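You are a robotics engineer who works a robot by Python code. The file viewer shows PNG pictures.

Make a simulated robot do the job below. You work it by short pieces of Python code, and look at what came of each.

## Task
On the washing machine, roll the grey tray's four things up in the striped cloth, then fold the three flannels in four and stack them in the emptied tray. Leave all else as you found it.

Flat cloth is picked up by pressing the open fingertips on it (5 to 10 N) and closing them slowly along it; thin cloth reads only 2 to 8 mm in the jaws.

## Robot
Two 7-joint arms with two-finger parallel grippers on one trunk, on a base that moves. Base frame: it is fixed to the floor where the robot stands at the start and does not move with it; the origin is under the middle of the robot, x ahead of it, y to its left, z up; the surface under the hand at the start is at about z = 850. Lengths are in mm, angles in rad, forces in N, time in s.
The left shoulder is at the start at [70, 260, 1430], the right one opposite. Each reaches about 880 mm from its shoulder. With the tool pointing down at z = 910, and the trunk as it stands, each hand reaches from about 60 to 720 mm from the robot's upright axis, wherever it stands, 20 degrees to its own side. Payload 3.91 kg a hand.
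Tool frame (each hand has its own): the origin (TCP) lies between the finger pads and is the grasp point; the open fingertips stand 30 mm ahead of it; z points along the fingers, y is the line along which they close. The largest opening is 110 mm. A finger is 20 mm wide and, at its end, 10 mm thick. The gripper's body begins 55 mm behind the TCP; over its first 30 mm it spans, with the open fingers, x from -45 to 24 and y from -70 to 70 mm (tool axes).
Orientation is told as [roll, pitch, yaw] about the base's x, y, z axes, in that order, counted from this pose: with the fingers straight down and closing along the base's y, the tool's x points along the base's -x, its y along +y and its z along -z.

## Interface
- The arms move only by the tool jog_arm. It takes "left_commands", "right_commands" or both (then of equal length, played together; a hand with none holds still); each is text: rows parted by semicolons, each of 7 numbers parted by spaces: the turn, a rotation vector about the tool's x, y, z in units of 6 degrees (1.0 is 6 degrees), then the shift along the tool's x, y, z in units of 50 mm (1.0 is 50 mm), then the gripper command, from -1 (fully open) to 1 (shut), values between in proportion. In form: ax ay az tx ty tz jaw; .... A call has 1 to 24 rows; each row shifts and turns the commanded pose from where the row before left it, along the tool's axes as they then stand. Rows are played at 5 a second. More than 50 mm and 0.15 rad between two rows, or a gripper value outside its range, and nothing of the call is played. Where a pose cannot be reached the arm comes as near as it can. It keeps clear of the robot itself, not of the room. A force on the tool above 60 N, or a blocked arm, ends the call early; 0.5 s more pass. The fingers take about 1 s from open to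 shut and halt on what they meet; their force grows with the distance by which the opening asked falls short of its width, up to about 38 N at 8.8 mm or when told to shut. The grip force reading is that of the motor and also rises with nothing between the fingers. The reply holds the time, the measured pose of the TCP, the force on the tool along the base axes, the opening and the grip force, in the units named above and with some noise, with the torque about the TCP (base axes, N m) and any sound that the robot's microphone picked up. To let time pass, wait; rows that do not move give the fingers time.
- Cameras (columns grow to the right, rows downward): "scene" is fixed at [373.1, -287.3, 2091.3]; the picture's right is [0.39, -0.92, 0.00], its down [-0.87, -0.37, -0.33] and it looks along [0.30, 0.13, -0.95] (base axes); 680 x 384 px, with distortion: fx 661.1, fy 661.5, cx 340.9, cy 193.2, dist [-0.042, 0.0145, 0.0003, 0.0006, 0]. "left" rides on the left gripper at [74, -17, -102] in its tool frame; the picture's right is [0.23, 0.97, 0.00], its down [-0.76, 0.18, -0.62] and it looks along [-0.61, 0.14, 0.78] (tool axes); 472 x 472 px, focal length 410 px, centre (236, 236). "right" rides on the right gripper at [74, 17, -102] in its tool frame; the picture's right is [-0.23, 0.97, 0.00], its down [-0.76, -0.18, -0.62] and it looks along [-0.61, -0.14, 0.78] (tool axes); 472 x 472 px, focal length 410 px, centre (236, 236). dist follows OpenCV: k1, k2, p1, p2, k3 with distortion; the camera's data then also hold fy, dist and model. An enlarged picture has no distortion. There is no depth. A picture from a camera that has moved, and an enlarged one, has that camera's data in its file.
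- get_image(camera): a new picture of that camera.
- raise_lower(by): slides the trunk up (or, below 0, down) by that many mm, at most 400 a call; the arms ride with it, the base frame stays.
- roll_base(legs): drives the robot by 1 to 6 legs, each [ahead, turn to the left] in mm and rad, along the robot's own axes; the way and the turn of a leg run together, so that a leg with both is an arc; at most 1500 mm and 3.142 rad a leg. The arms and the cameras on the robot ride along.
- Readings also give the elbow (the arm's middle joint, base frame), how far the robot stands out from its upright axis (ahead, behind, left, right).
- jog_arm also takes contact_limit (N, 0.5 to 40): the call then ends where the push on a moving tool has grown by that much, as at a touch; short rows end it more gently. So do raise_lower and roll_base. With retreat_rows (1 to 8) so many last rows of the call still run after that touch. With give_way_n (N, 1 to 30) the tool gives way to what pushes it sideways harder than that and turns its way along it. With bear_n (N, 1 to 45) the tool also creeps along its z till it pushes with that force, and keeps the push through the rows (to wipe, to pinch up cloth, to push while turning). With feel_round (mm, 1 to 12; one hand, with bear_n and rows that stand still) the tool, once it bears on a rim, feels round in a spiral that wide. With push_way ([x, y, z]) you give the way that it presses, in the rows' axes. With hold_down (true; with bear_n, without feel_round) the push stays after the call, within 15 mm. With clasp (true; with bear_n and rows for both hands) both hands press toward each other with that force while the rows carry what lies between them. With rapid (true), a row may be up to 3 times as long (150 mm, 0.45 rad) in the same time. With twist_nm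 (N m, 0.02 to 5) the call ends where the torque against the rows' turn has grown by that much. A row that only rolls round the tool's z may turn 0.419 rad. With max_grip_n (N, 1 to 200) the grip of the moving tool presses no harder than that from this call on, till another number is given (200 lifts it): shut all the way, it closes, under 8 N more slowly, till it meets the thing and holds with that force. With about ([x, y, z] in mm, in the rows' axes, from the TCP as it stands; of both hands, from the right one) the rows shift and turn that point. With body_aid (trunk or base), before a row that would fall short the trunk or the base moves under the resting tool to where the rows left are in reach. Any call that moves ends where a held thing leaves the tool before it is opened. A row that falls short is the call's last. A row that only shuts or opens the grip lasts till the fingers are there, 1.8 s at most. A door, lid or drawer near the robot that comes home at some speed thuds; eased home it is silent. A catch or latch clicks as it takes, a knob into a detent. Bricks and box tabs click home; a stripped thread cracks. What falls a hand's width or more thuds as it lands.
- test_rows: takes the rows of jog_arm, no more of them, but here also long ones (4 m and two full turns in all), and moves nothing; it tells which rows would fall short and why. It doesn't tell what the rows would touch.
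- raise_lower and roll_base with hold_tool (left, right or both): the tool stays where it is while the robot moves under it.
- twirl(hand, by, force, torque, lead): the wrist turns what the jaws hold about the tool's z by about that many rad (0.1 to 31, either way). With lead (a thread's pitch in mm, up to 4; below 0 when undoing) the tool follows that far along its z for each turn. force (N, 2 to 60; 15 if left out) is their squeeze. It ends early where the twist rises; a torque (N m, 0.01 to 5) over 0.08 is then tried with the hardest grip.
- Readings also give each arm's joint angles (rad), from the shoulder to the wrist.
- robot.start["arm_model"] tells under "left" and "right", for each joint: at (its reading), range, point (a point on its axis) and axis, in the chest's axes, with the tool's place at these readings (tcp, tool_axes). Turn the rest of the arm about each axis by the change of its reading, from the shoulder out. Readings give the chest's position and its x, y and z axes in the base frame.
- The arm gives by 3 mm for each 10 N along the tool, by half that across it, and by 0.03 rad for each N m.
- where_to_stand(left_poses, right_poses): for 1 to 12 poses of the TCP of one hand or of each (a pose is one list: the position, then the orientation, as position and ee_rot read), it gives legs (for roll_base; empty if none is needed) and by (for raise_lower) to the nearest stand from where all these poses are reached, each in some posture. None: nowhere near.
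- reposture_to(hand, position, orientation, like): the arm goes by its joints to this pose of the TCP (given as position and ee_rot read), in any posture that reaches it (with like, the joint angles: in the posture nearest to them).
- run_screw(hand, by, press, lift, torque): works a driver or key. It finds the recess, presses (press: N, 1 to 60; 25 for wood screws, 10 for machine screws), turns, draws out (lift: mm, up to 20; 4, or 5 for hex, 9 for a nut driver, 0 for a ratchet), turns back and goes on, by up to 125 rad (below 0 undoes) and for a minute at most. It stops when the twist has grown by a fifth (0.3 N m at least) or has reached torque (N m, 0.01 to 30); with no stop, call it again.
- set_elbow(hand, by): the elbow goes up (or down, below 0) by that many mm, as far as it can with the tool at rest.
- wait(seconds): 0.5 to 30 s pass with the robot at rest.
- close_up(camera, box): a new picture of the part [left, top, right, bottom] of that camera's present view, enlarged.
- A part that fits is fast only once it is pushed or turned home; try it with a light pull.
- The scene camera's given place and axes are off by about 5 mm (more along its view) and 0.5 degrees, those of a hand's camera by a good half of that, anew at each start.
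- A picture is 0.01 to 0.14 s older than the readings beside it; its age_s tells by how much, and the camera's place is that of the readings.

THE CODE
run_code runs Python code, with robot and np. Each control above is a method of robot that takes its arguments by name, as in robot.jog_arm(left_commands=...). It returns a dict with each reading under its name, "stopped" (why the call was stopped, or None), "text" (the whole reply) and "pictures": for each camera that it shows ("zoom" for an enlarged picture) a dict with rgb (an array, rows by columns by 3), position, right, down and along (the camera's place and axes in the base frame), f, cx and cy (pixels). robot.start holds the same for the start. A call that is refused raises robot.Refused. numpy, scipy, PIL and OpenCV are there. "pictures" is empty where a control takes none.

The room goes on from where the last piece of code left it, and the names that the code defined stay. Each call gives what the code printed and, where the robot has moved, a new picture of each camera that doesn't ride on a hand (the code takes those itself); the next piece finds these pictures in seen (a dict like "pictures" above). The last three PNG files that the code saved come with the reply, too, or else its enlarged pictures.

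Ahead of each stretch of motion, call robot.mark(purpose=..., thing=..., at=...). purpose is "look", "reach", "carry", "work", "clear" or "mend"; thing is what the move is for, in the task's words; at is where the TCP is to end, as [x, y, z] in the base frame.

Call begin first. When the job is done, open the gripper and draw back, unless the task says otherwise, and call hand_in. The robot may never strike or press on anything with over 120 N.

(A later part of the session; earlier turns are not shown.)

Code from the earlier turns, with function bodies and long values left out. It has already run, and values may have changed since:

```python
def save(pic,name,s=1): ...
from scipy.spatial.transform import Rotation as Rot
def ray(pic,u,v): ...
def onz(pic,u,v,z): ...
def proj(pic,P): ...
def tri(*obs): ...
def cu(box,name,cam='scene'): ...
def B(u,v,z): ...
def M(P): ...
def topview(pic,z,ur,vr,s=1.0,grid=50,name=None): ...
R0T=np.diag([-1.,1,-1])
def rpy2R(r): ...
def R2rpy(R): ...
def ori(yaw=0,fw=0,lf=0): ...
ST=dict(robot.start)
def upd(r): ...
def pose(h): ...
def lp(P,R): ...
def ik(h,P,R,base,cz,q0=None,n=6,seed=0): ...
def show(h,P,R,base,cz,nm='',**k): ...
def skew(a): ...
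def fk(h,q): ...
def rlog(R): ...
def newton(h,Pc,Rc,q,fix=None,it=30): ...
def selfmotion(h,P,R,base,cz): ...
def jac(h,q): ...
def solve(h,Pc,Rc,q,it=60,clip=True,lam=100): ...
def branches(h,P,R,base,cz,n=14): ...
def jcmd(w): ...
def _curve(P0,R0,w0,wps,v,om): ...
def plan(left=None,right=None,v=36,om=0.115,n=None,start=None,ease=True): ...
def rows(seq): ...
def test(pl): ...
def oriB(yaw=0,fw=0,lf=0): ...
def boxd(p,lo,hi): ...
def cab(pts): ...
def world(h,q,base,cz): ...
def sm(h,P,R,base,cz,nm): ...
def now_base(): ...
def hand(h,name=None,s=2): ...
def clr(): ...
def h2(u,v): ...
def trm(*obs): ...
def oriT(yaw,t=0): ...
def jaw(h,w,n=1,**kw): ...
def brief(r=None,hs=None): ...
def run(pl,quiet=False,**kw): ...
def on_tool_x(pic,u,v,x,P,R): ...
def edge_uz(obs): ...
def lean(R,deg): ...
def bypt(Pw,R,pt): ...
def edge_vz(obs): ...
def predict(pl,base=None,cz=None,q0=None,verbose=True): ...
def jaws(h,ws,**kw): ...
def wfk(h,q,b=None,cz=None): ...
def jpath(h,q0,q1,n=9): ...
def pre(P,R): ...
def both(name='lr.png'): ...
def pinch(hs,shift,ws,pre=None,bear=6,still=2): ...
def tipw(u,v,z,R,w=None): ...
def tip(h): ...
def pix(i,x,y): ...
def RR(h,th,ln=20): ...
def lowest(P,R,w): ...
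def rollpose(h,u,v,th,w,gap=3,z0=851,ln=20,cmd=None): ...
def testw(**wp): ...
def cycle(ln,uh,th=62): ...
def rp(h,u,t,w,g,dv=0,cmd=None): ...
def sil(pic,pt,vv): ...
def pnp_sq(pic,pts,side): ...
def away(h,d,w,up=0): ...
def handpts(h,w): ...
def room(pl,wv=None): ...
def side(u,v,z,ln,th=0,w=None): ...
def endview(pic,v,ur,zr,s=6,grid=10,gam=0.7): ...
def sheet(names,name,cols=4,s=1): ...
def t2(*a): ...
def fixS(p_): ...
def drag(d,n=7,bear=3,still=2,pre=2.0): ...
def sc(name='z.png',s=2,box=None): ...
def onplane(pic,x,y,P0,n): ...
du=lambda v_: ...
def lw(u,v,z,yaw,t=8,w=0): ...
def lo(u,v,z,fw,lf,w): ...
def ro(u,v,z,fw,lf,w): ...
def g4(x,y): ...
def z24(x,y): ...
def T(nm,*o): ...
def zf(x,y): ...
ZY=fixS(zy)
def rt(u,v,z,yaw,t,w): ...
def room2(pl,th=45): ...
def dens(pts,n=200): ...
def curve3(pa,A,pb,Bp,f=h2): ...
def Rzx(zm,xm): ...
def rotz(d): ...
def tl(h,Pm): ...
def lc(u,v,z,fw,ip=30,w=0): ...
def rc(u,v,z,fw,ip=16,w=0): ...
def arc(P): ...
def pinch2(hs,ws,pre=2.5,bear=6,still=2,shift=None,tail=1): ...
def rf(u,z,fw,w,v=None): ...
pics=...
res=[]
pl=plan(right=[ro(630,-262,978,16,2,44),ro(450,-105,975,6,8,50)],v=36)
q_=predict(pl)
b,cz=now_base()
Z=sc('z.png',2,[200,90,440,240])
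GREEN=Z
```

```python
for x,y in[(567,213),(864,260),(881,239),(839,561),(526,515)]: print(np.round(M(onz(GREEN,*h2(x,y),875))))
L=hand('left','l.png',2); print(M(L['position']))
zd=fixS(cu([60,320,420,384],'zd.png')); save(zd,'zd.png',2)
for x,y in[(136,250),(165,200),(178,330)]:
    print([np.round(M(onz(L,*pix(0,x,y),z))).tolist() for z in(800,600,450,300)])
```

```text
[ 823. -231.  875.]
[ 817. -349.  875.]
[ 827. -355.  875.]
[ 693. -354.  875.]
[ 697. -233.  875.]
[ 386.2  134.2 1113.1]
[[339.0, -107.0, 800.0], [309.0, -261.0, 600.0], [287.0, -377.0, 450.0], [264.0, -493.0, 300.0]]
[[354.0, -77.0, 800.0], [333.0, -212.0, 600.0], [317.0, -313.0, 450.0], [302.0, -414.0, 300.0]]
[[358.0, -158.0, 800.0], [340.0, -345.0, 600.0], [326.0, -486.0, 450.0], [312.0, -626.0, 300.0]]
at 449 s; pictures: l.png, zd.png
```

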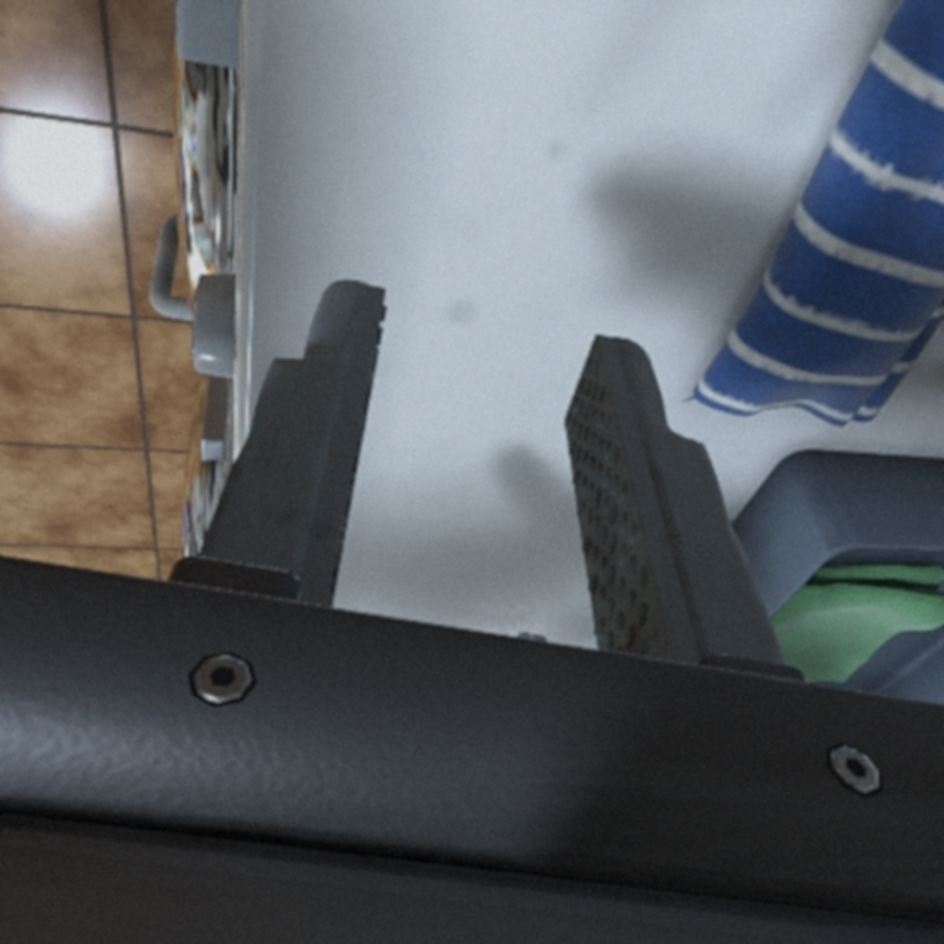

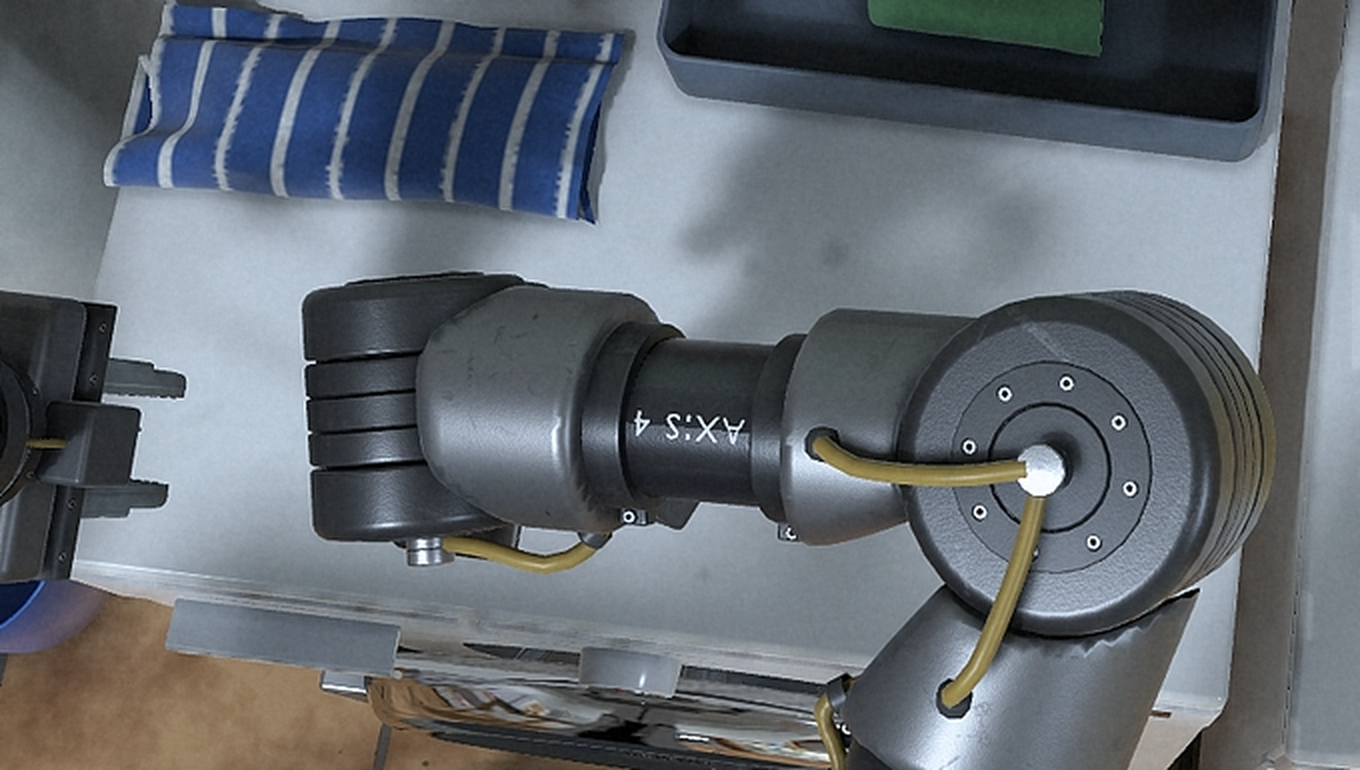

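```python
robot.mark(purpose='reach',thing='yellow flannel',at=tipw(557,-700,856,RR('right',0,8))[0].tolist())
r=upd(robot.roll_base(legs=[[0,float(np.radians(-65))]])); brief(r); print(ST['stands out'])
L,R=both('lr.png')
topview(L,0,(-1600,400),(-2000,300),0.45,200,'top.png')
```

```text
t=452.8 stopped=None
 l uvz [ 218.2 -360.9 1029.4] z^ [-0.08, -0.23, -0.97] yaw -155 w 36.7 gf 0.0 F [-0.3 -0.2  0.4] elbow [ 452.5 -234.6 1366. ] q [2.05, 0.2, -1.82, 2.2, -1.08, 0.06, 1.99]
 r uvz [  90.  -450.7 1004.9] z^ [0.17, -0.04, -0.98] yaw 24 w 48.8 gf 0.0 F [-0.1  0.1  0.1] elbow [-163.5 -530.5 1328. ] q [1.96, 0.39, -1.85, 2.17, -1.15, 0.1, 1.8]
 base [0.3, 0.9, -0.835] chest z 1199 cab {'left': 158, 'right': 602}
[500.0, 280.0, 380.0, 450.0]
at 453 s; pictures: scene, lr.png, top.png
```

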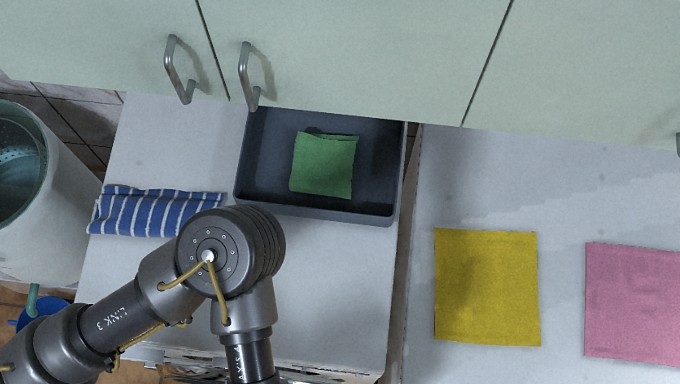

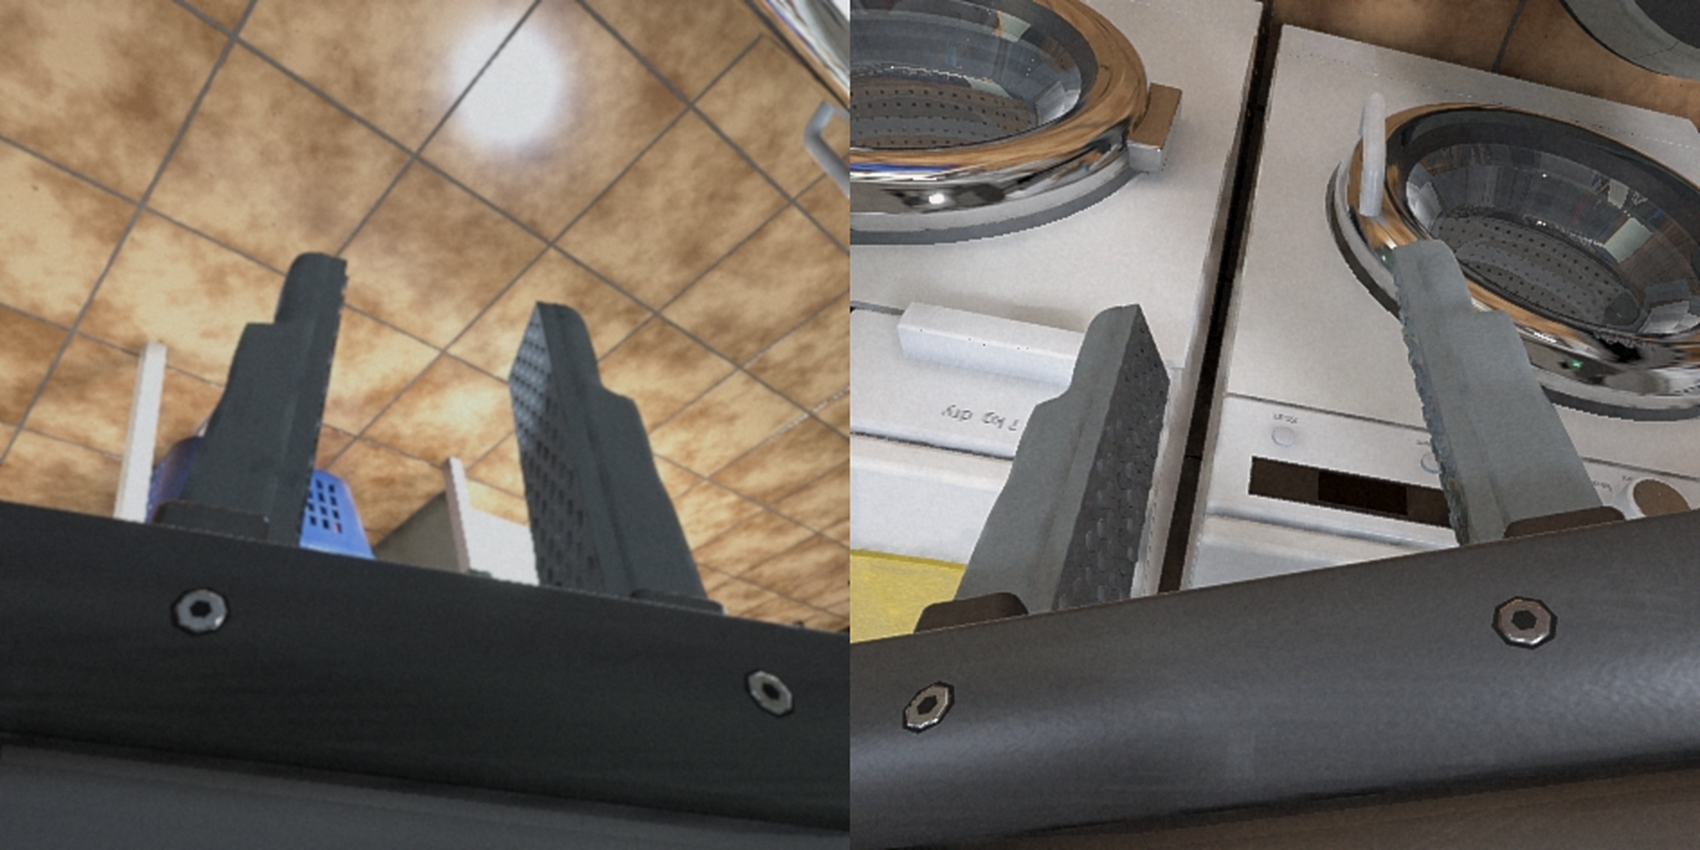

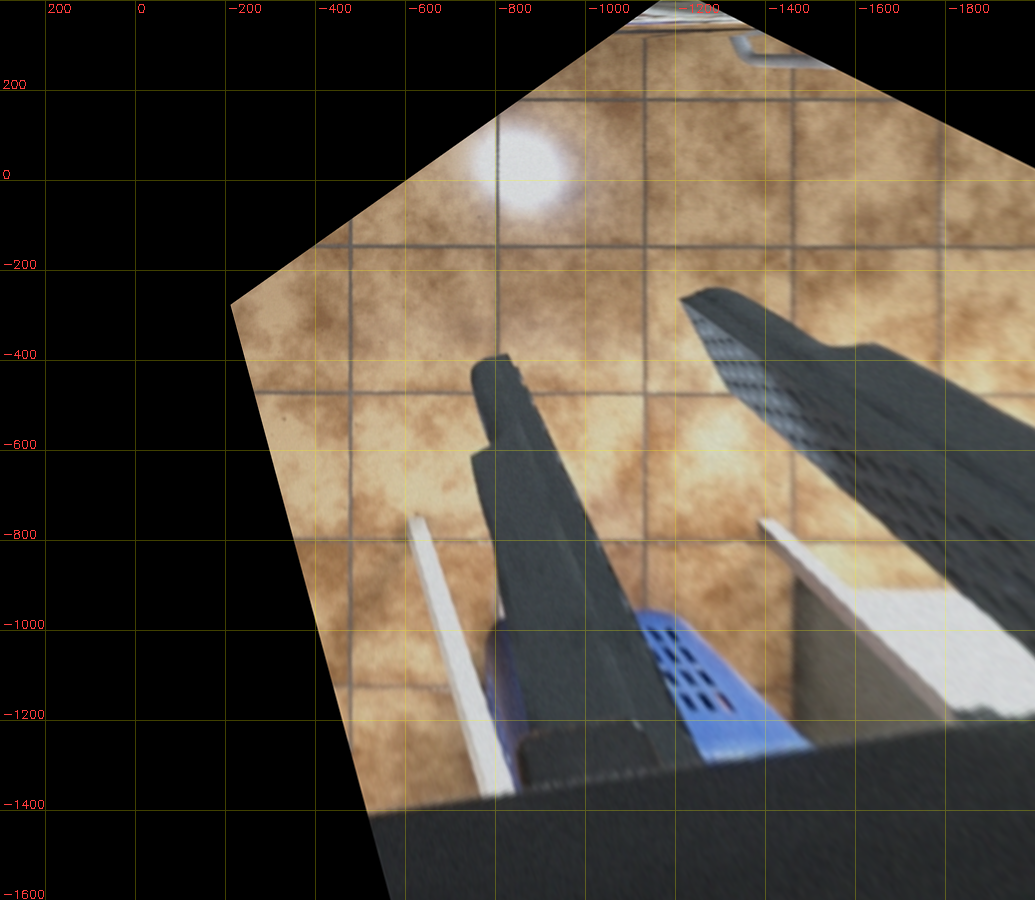

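```python
b,cz=now_base(); hd=np.degrees(b[2])-16.2; print(M((b[0],b[1],0)),hd)
r=upd(robot.roll_base(legs=[[0,float(np.radians(-94-hd))],[643,0],[70,float(np.radians(94))]])); brief(r)
b,cz=now_base(); print(M((b[0],b[1],0)),np.degrees(b[2])-16.2)
L,R=both('lr.png')
```

```text
[0.5 0.8 0. ] -64.04197589342374
t=461.9 stopped=None
 l uvz [ 413.5 -646.7 1029.5] z^ [0.17, -0.17, -0.97] yaw -90 w 36.7 gf 0.1 F [ 0.3 -0.2  0.4] elbow [ 400.6 -380.9 1365. ] q [2.05, 0.2, -1.82, 2.2, -1.09, 0.06, 1.99]
 r uvz [ 439.  -801.2 1004.5] z^ [0.11, 0.14, -0.98] yaw 89 w 48.8 gf 0.1 F [0.  0.  0.1] elbow [  402.  -1064.4  1328. ] q [1.96, 0.39, -1.85, 2.17, -1.15, 0.09, 1.8]
 base [186.8, -665.2, 0.283] chest z 1199 cab {'left': 249, 'right': 223}
[  -6.2 -690.9    0. ] 0.014705602202297996
at 462 s; pictures: scene, lr.png
```

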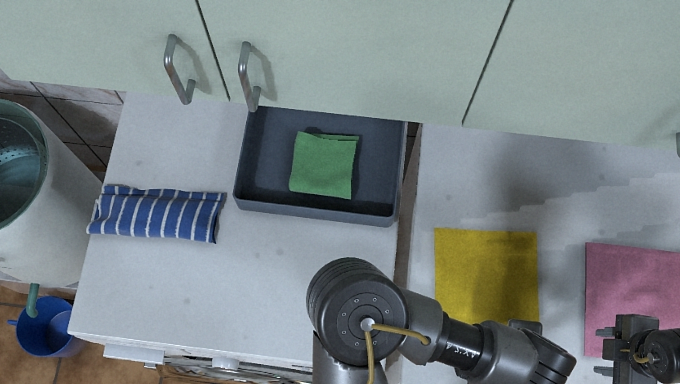

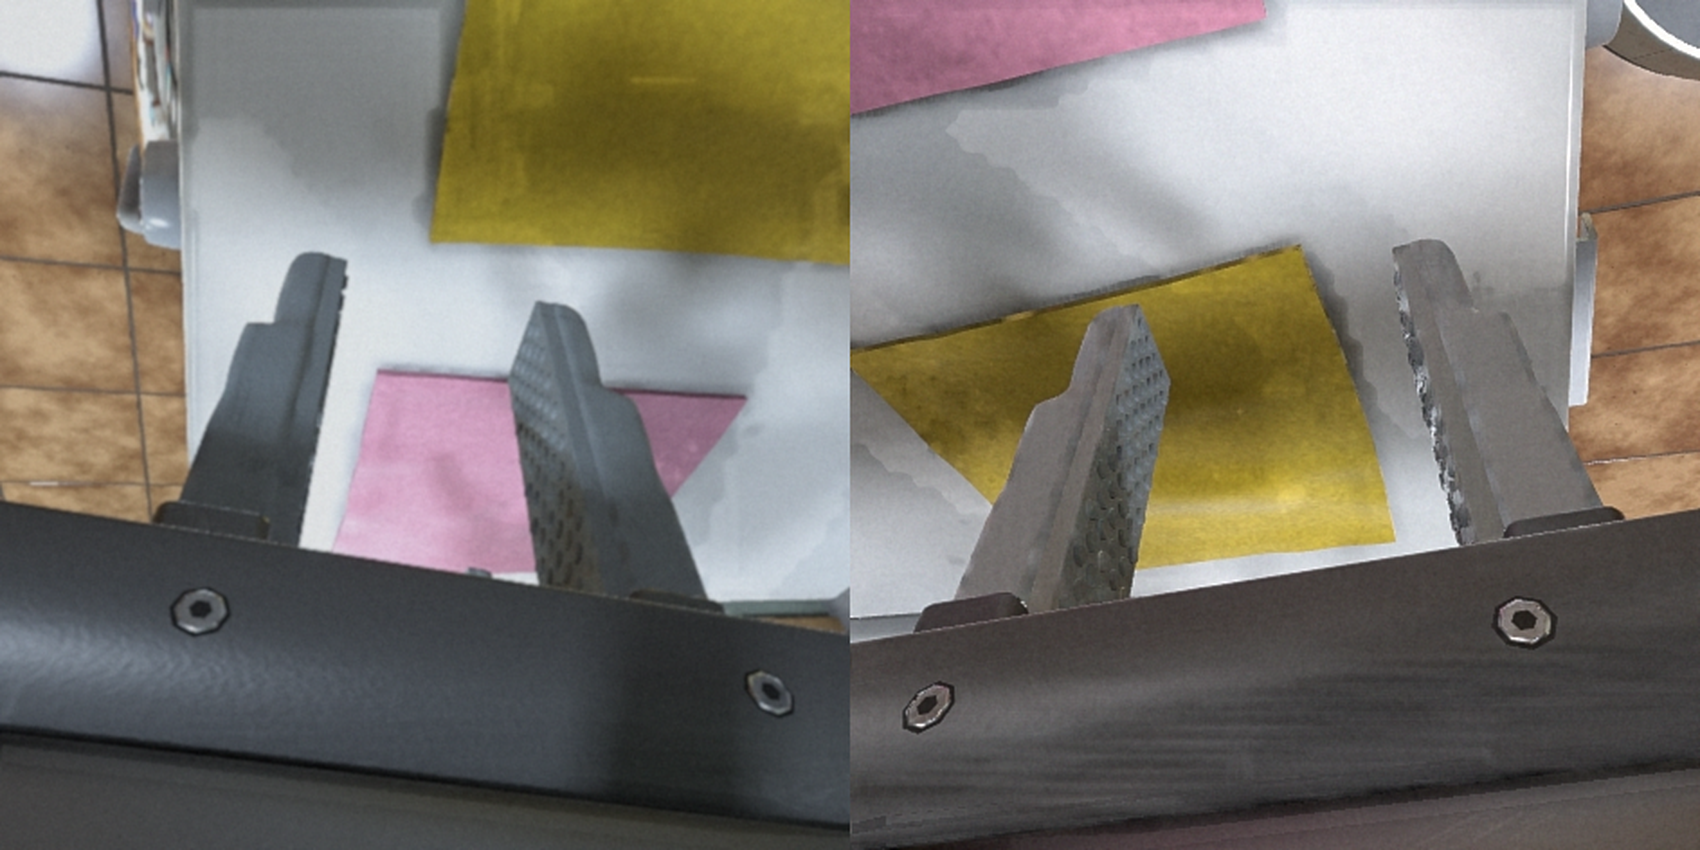

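```python
T('y NR',(L,*pix(0,431,241)),(R,*pix(1,1301,249)))
T('p NL',(L,*pix(0,378,372)),(R,*pix(1,1266,15)))
zt=857
for nm,pic,i,x,y in[('y NR',L,0,431,241),('y NR',R,1,1301,249),('y NL',R,1,1395,542),('y FR',R,1,851,352),('p NL',L,0,378,372),('p NL',R,1,1266,15),('p FL',L,0,746,400),('p near edge',L,0,334,550),('p far edge',L,0,675,495),('p right edge',L,0,530,571),('p left edge',R,1,851,112),('y right edge',L,0,849,264)]:
    print(nm,np.round(M(onz(pic,*pix(i,x,y),zt)),1))
for nm,x,y in [('y FL',250,44),('y FR',602,59),('y NR',620,450),('y NL',249,424),('p FL',774,93),('p NL',769,485)]:
    print('scene',nm,np.round(M(onz(ZY,x/1.3,y/1.3,zt)),1))
print([np.round(M(onz(zz_,*zf(x,y),zt))).tolist() for zz_ in [globals().get('zz')] for x,y in[]])
lp=cu([160,180,440,340],'lp.png','left'); save(lp,'lp.png',2)
```

```text
y NR [ 458.  -734.1  858.7] [1. 1.]
p NL [ 449.9 -815.2  857.4] [0.6 0.6]
y NR [ 459.6 -735.4  857. ]
y NR [ 457.2 -733.3  857. ]
y NL [ 448.2 -532.   857. ]
y FR [ 670.7 -720.5  857. ]
p NL [ 450.6 -815.7  857. ]
p NL [ 449.3 -815.1  857. ]
p FL [ 669.1 -821.5  857. ]
p near edge [ 450.2 -986.8  857. ]
p far edge [ 672.9 -917.4  857. ]
p right edge [  602.3 -1018.8   857. ]
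p left edge [ 595.2 -817.3  857. ]
y right edge [ 665.9 -723.7  857. ]
scene y FL [ 660.  -521.7  857. ]
scene y FR [ 674.8 -719.6  857. ]
scene y NR [ 458.9 -734.1  857. ]
scene y NL [ 449.  -536.6  857. ]
scene p FL [ 666.4 -815.9  857. ]
scene p NL [ 450.  -812.9  857. ]
[]
at 462 s; pictures: lp.png
```

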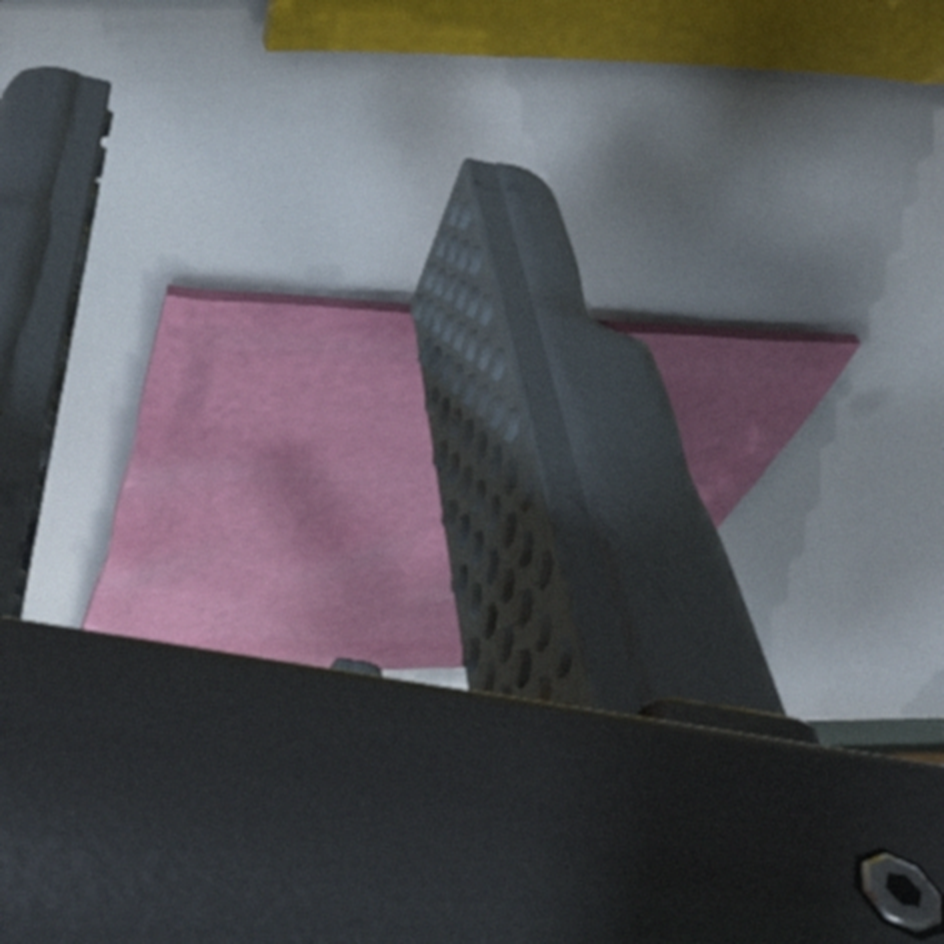

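```python
ACT=['left','right']
def RY(h,yaw,fw,ip): return Rot.from_euler('z',yaw,degrees=True).as_matrix()@RR(h,fw,ip)
def hw(h,u,v,z,yaw,fw,ip,w): return tipw(u,v,z,RY(h,yaw,fw,ip),w)
ya=3.3
pl=plan(left=[hw('left',530,-570,925,ya,2,9,46),hw('left',557.5,-555,878,ya,0,9,46),hw('left',557.5,-555,862,ya,0,9,46)],
        right=[hw('right',540,-720,920,ya,1,9,46),hw('right',565.5,-699,878,ya,0,9,46),hw('right',565.5,-699,862,ya,0,9,46)],v=30)
predict(pl); room(pl); test(pl)
print([round(float(np.linalg.norm(a[0]-b[0]))) for a,b in zip(pl['left'],pl['right'])])
robot.mark(purpose='reach',thing='middle of the yellow flannel',at=pl['right'][-1][0].tolist())
run(pl)
L,R=both('lr.png'); print(tip('left'),tip('right'))
```

```text
pred left min cab 175 at 7 max err 0.1 [1.75, 0.34, -2.07, 1.58, -0.97, 0.2, 1.32] [ 426.5 -331.1 1248.3]
pred right min cab 167 at 6 max err 0.2 [1.7, 0.03, -2.01, 1.31, -1.03, 0.28, 1.28] [ 441.3 -933.3 1232.8]
room left {('finger', 'counter'): (np.float64(8.2), 10.0)}
room right {('finger', 'counter'): (np.float64(8.2), 10.0)}
TEST (10 rows): every row is in reach
[159, 160, 161, 162, 163, 162, 161, 158, 154, 154, 154]
t=464.3 stopped=None
 l uvz [ 557.5 -550.6  891.6] z^ [0.01, -0.16, -0.99] yaw -87 w 46.4 gf 0.0 F [ 0.4 -0.5  0.3] elbow [ 427.1 -329.2 1247. ] q [1.74, 0.33, -2.06, 1.57, -0.98, 0.2, 1.32]
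 r uvz [ 566.  -703.4  891.4] z^ [-0.01, 0.16, -0.99] yaw 93 w 45.6 gf 0.1 F [-0.1  0.1  0. ] elbow [ 442.1 -933.4 1234. ] q [1.7, 0.04, -2.01, 1.32, -1.02, 0.28, 1.28]
 base [186.7, -665.2, 0.283] chest z 1199 cab {'left': 194, 'right': 191}
[ 557.8 -555.4  862. ] [ 565.7 -698.7  861.8]
at 464 s; pictures: scene, lr.png
```

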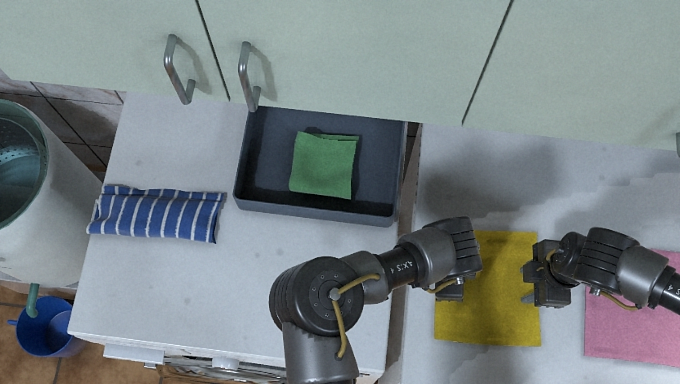

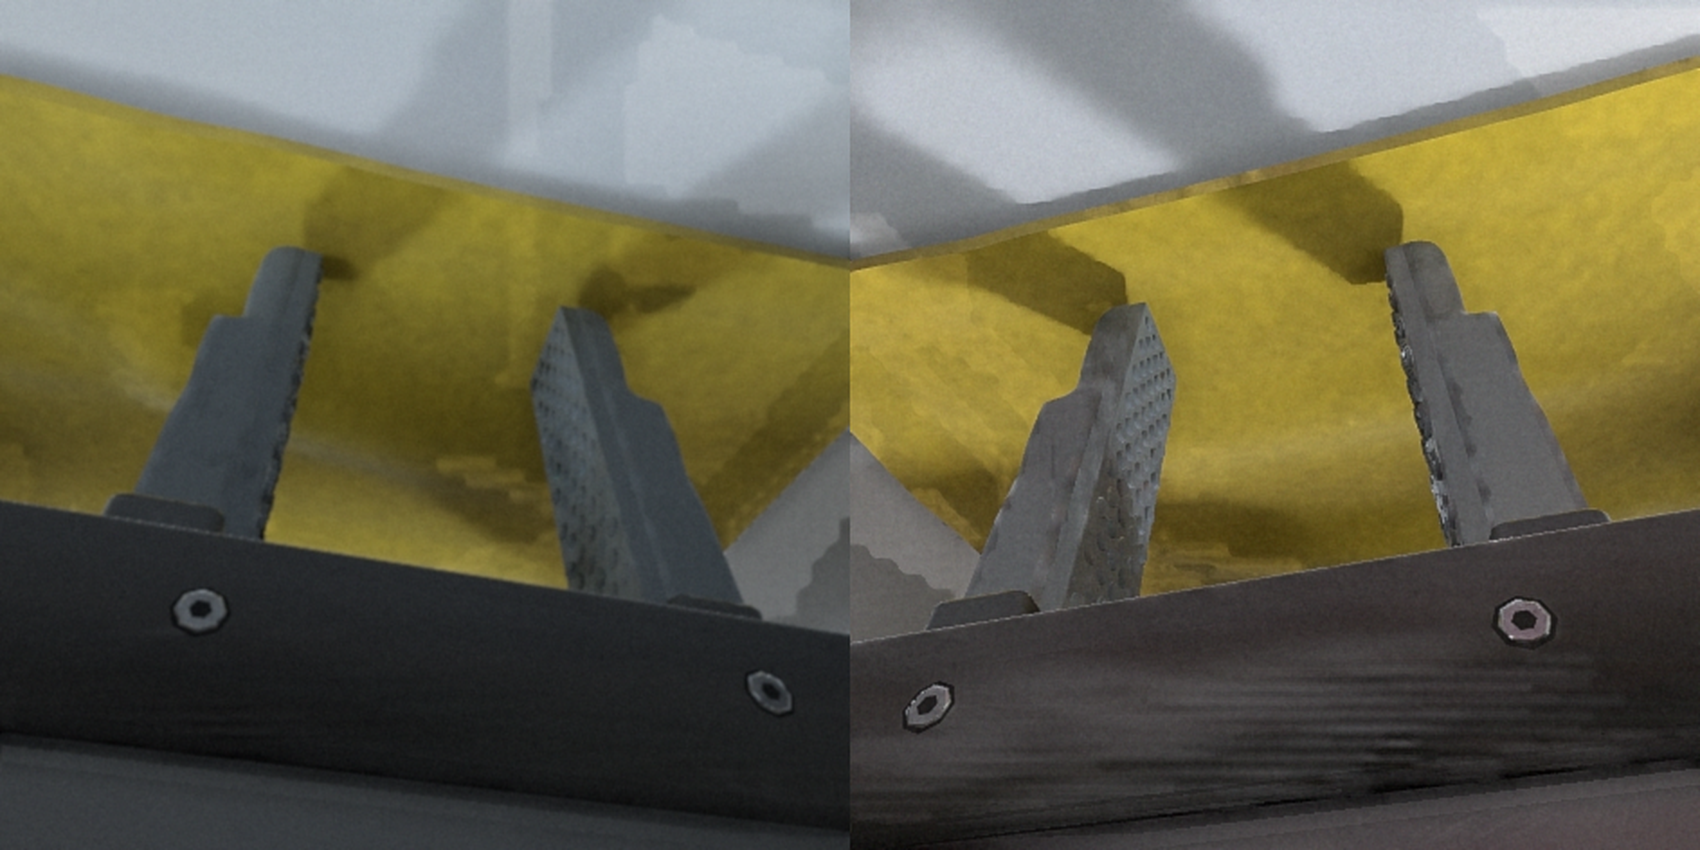

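```python
pinch2(['left','right'],[40,34,28,22,16,10,2],pre=4.5,bear=6,still=2)
L,R=both('lr.png'); Z=sc('z.png',2,[400,200,680,384]); print(tip('left'),tip('right'))
```

```text
>> left_mean force: [0.12, -0.55, 5.71] | right_mean force: [0.03, -0.25, 5.52]
t=468.7 stopped=None
 l uvz [ 556.4 -551.7  884.1] z^ [0.02, -0.16, -0.99] yaw -87 w 4.3 gf 38.2 F [ 0.6 -0.6  6.5] elbow [ 427.8 -330.5 1240. ] q [1.72, 0.33, -2.06, 1.57, -0.97, 0.18, 1.31]
 r uvz [ 564.7 -702.7  883.8] z^ [-0.01, 0.16, -0.99] yaw 93 w 4.3 gf 38.5 F [-1.  -0.3  6.5] elbow [ 442.4 -932.5 1227. ] q [1.68, 0.03, -2.01, 1.31, -1.02, 0.26, 1.28]
 base [186.7, -665.2, 0.283] chest z 1199 cab {'left': 200, 'right': 197}
[ 556.9 -556.5  854.5] [ 564.4 -698.   854.2]
at 469 s; pictures: scene, lr.png, z.png
```

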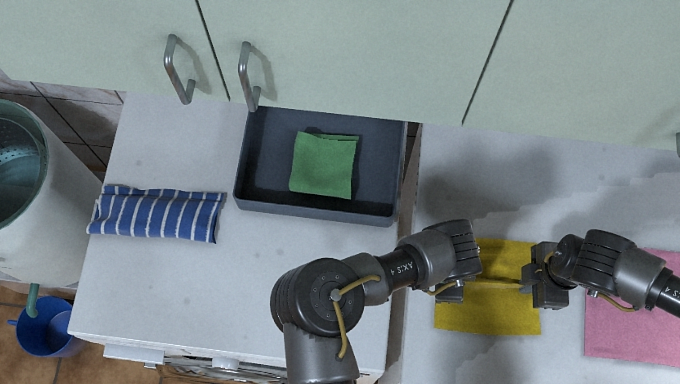

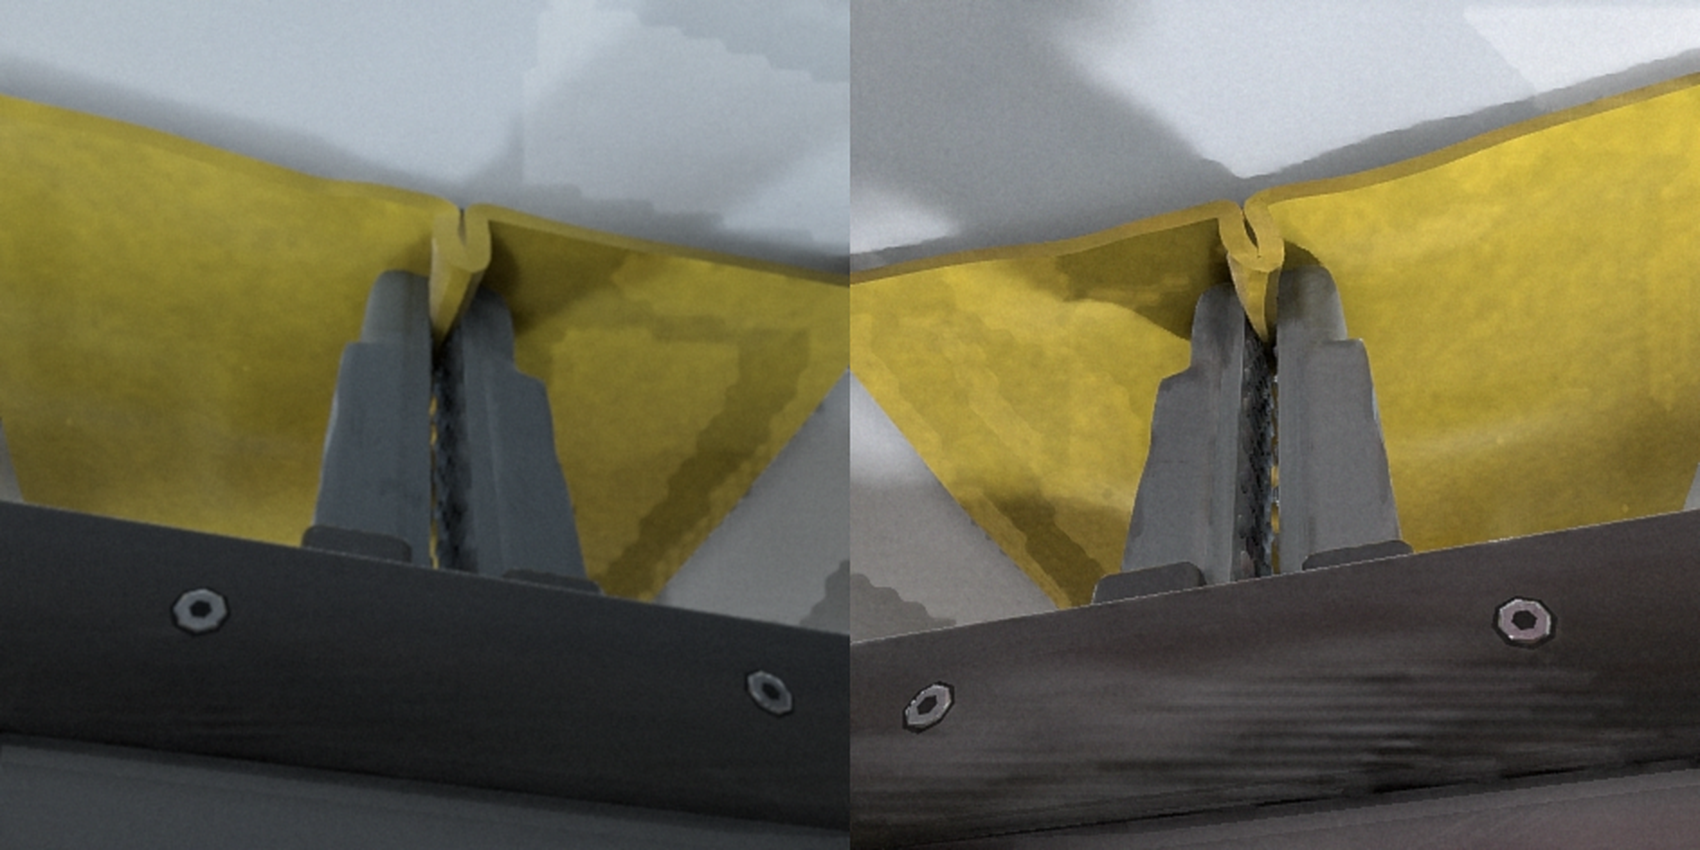

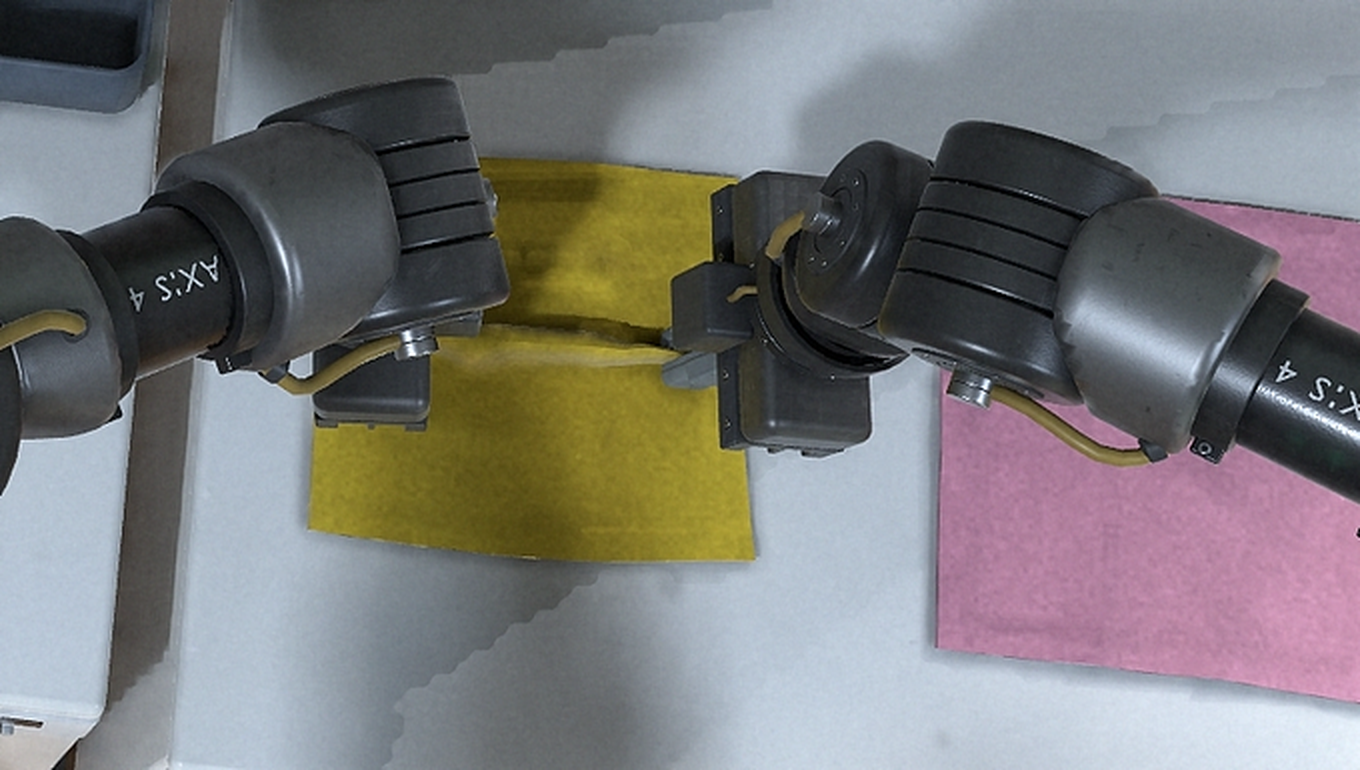

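```python
def two(u,z,fw,ya,vc,half,w,ip=9):
    d=np.radians(ya); return hw('left',u-half*np.sin(d),vc+half*np.cos(d),z,ya,fw,ip,w),hw('right',u+half*np.sin(d),vc-half*np.cos(d),z,ya,fw,ip,w)
def plan2(lst,**kw): return plan(left=[a for a,b in lst],right=[b for a,b in lst],**kw)
vc=-627.2; hf=71
pl=plan2([two(563,900,0,3.3,vc,hf,2),two(576,940,4,2,vc,hf,2),two(586,954,8,1,vc,hf,2)],v=24)
q_=predict(pl); room2(pl,80)
pl2=plan2([two(552,927,15,0,vc,hf,2),two(513,898,25,0,vc,hf,2),two(481,871,33,0,vc,hf,2)],v=18,start={h:pl[h][-1] for h in pl})
predict(pl2,q0=q_); room(pl2); test({h:pl[h]+pl2[h][1:] for h in pl})
robot.mark(purpose='work',thing='yellow flannel',at=pl2['right'][-1][0].tolist())
run({h:pl[h]+pl2[h][1:] for h in pl})
L,R=both('lr.png'); Z=sc('z.png',2,[400,200,680,384]); print(tip('left'),tip('right'))
```

```text
pred left min cab 142 at 6 max err 0.3 [1.91, 0.36, -2.01, 1.64, -1.04, 0.2, 1.31] [ 411.  -322.9 1306.9]
pred right min cab 137 at 6 max err 0.2 [1.86, 0.07, -1.94, 1.42, -1.08, 0.23, 1.37] [ 430.6 -947.  1295.3]
cupboard left {}
cupboard right {}
pred left min cab 142 at 0 max err 0.1 [1.75, 0.34, -2.16, 2.29, -1.05, -0.8, 1.8] [ 426.2 -329.7 1247.2]
pred right min cab 137 at 0 max err 0.2 [1.74, -0.04, -2.07, 2.08, -1.18, -0.66, 2.06] [ 437.2 -907.2 1249.2]
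room left {('finger', 'counter'): (np.float64(11.6), 10.0)}
room right {('finger', 'counter'): (np.float64(11.6), 10.0)}
TEST (16 rows): every row is in reach
t=472.4 stopped=None
 l uvz [ 464.9 -551.7  895. ] z^ [0.53, -0.15, -0.83] yaw -90 w 4.3 gf 37.9 F [ 0.1 -1.2 -0.7] elbow [ 426.1 -329.  1246. ] q [1.74, 0.33, -2.14, 2.28, -1.06, -0.78, 1.8]
 r uvz [ 465.5 -703.4  894.2] z^ [0.54, 0.15, -0.83] yaw 90 w 4.3 gf 37.3 F [0.1 0.2 0. ] elbow [ 439.  -908.5 1245. ] q [1.73, -0.03, -2.07, 2.08, -1.2, -0.67, 2.05]
 base [186.7, -665.2, 0.283] chest z 1200 cab {'left': 233, 'right': 210}
[ 480.9 -556.4  870. ] [ 481.7 -698.8  869.3]
at 472 s; pictures: scene, lr.png, z.png
```

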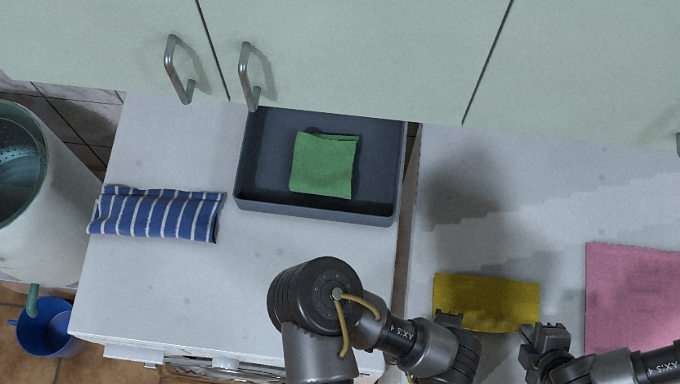

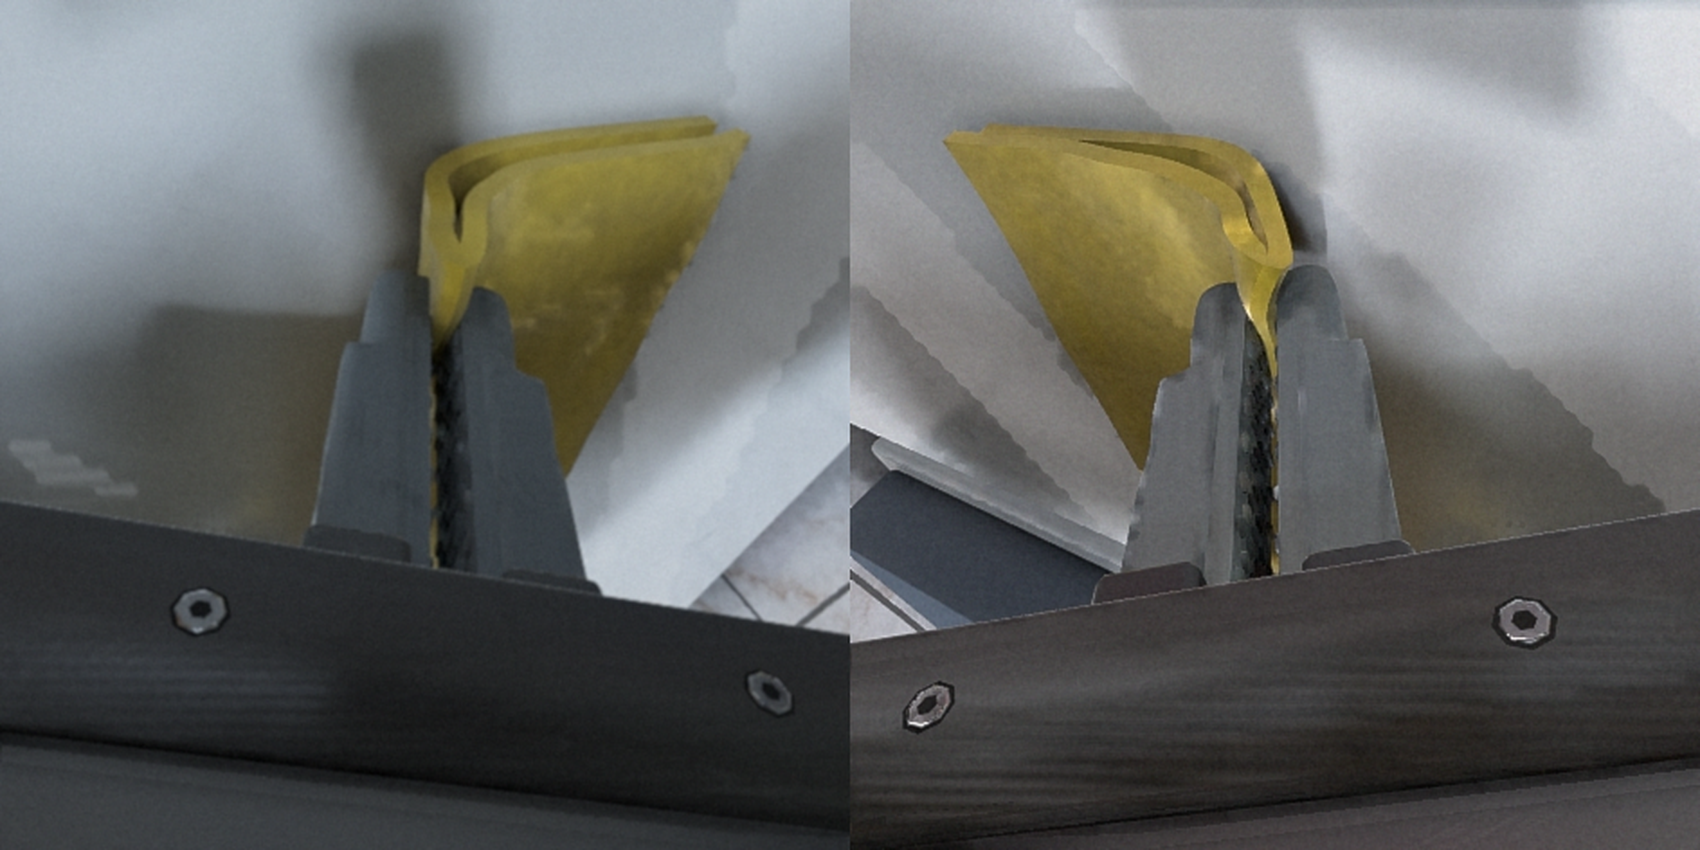

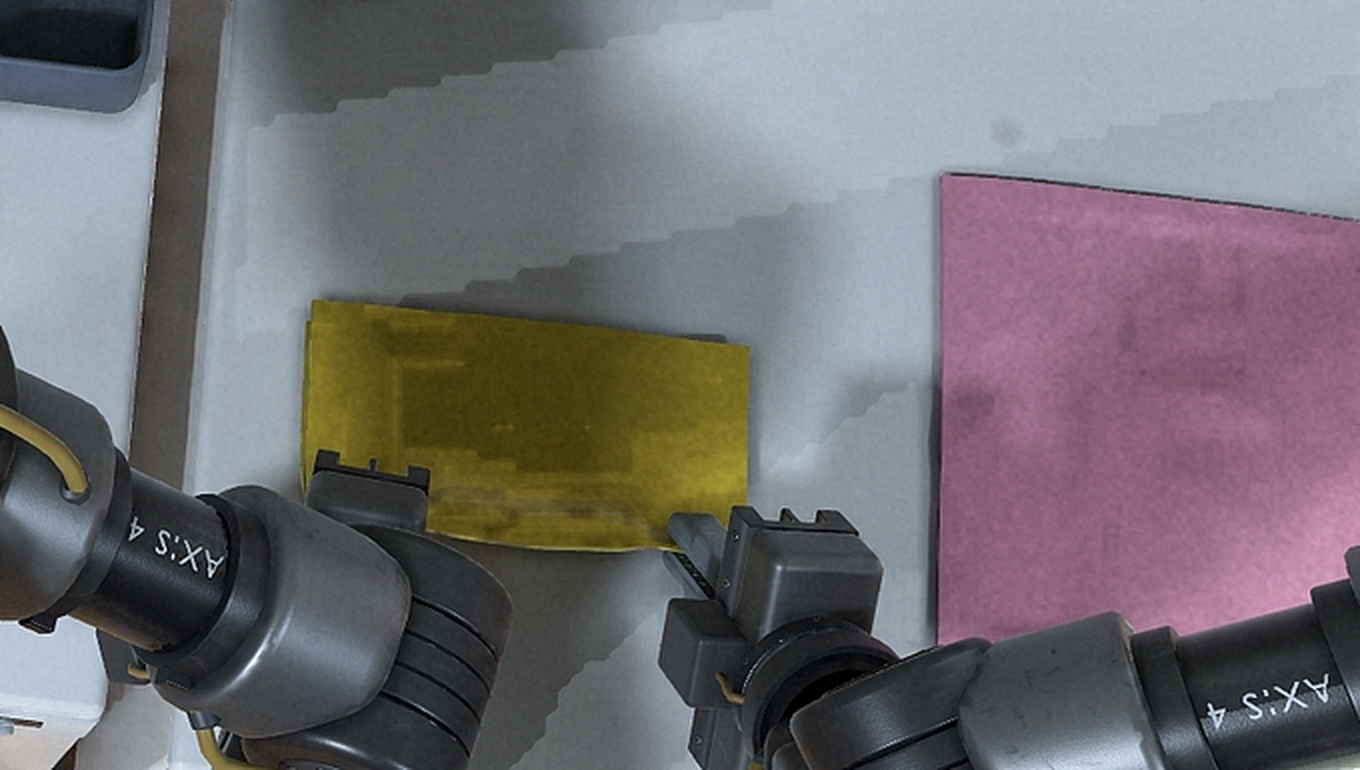

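```python
for x,y in[(314,300),(750,347),(308,321)]: print(np.round(M(onz(Z,*h2(x,y),859)),1))
print(np.round(M(onz(L,*pix(0,748,135),860)),1),np.round(M(onz(L,*pix(0,716,123),856)),1),np.round(M(onz(R,*pix(1,945,140),860)),1),np.round(M(onz(R,*pix(1,985,130),856)),1))
st={h:(*pose(h),22) for h in ACT}
pl=plan(left=[hw('left',456,-552,893,0,30,9,28),tipw(462,-570,925,ori(-115,16,-5),42),tipw(490,-610,925,ori(-155,5,-1),58),tipw(509,-634,893,ori(-180,0,0),62)],
        right=[hw('right',456,-703,893,0,30,9,28),hw('right',462,-790,935,0,18,9,36),hw('right',510,-920,950,0,8,9,44),hw('right',552,-985,935,0,2,9,46)],v=34,om=0.13,start=st)
predict(pl); room(pl); test(pl)
```

```text
[ 572.  -528.8  859. ]
[ 573.9 -727.5  859. ]
[ 561.9 -526.8  859. ]
[ 573.  -529.7  860. ] [ 564.1 -528.3  856. ] [ 580.6 -724.4  860. ] [ 568.4 -725.6  856. ]
pred left min cab 203 at 16 max err 0.1 [1.88, 0.05, -2.14, 1.66, -1.0, 0.27, 0.02] [ 429.3 -437.  1300.6]
pred right min cab 154 at 16 max err 0.2 [1.9, 0.7, -2.05, 1.68, -1.13, 0.28, 0.99] [  358.2 -1174.5  1284.8]
room left {('finger', 'counter'): (np.float64(5.4), 0.0)}
room right {('finger', 'counter'): (np.float64(4.6), 0.0)}
TEST (16 rows): every row is in reach
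at 472 s; pictures: scene
```

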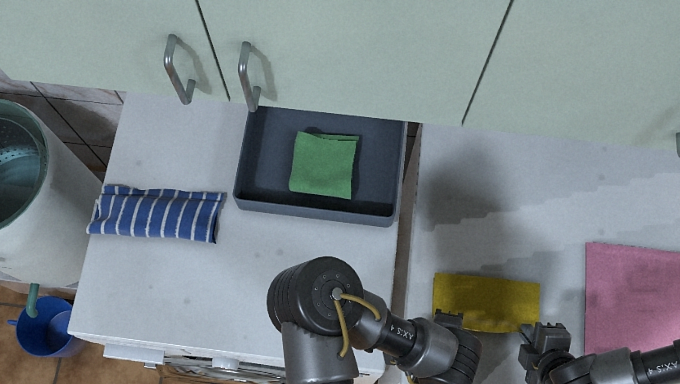

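```python
pl=plan(left=[hw('left',456,-552,893,0,30,9,28),tipw(464,-570,925,ori(-115,16,-5),42),tipw(494,-610,925,ori(-155,5,-1),58),tipw(515,-634,893,ori(-179,0,0),62)],
        right=[hw('right',456,-703,893,0,30,9,28),hw('right',462,-790,935,0,18,9,36),hw('right',510,-920,950,0,8,9,44),hw('right',552,-985,935,0,2,9,46)],v=34,om=0.13,start=st)
robot.mark(purpose='clear',thing='yellow flannel',at=pl['right'][-1][0].tolist())
jaw(['left','right'],22)
robot.mark(purpose='reach',thing='middle of the yellow flannel',at=pl['left'][-1][0].tolist())
run(pl)
L,R=both('lr.png'); Z=sc('z.png',2,[400,200,680,384]); print(tip('left'),tip('right'))
```

```text
t=477.1 stopped=None
 l uvz [ 516.4 -633.3  922.7] z^ [-0.0, -0.01, -1.0] yaw -179 w 61.2 gf 0.1 F [-0.5 -0.5  0. ] elbow [ 429.1 -437.1 1300. ] q [1.88, 0.04, -2.15, 1.62, -0.99, 0.29, 0.02]
 r uvz [ 550.3 -989.8  963. ] z^ [0.03, 0.16, -0.99] yaw 90 w 46.0 gf 0.0 F [-0.2  0.3  0.1] elbow [  357.2 -1172.2  1285. ] q [1.91, 0.71, -2.07, 1.68, -1.12, 0.29, 0.98]
 base [186.7, -665.2, 0.283] chest z 1198 cab {'left': 199, 'right': 155}
[ 516.3 -633.5  892.7] [ 551.2 -985.1  933.4]
at 477 s; pictures: scene, lr.png, z.png
```

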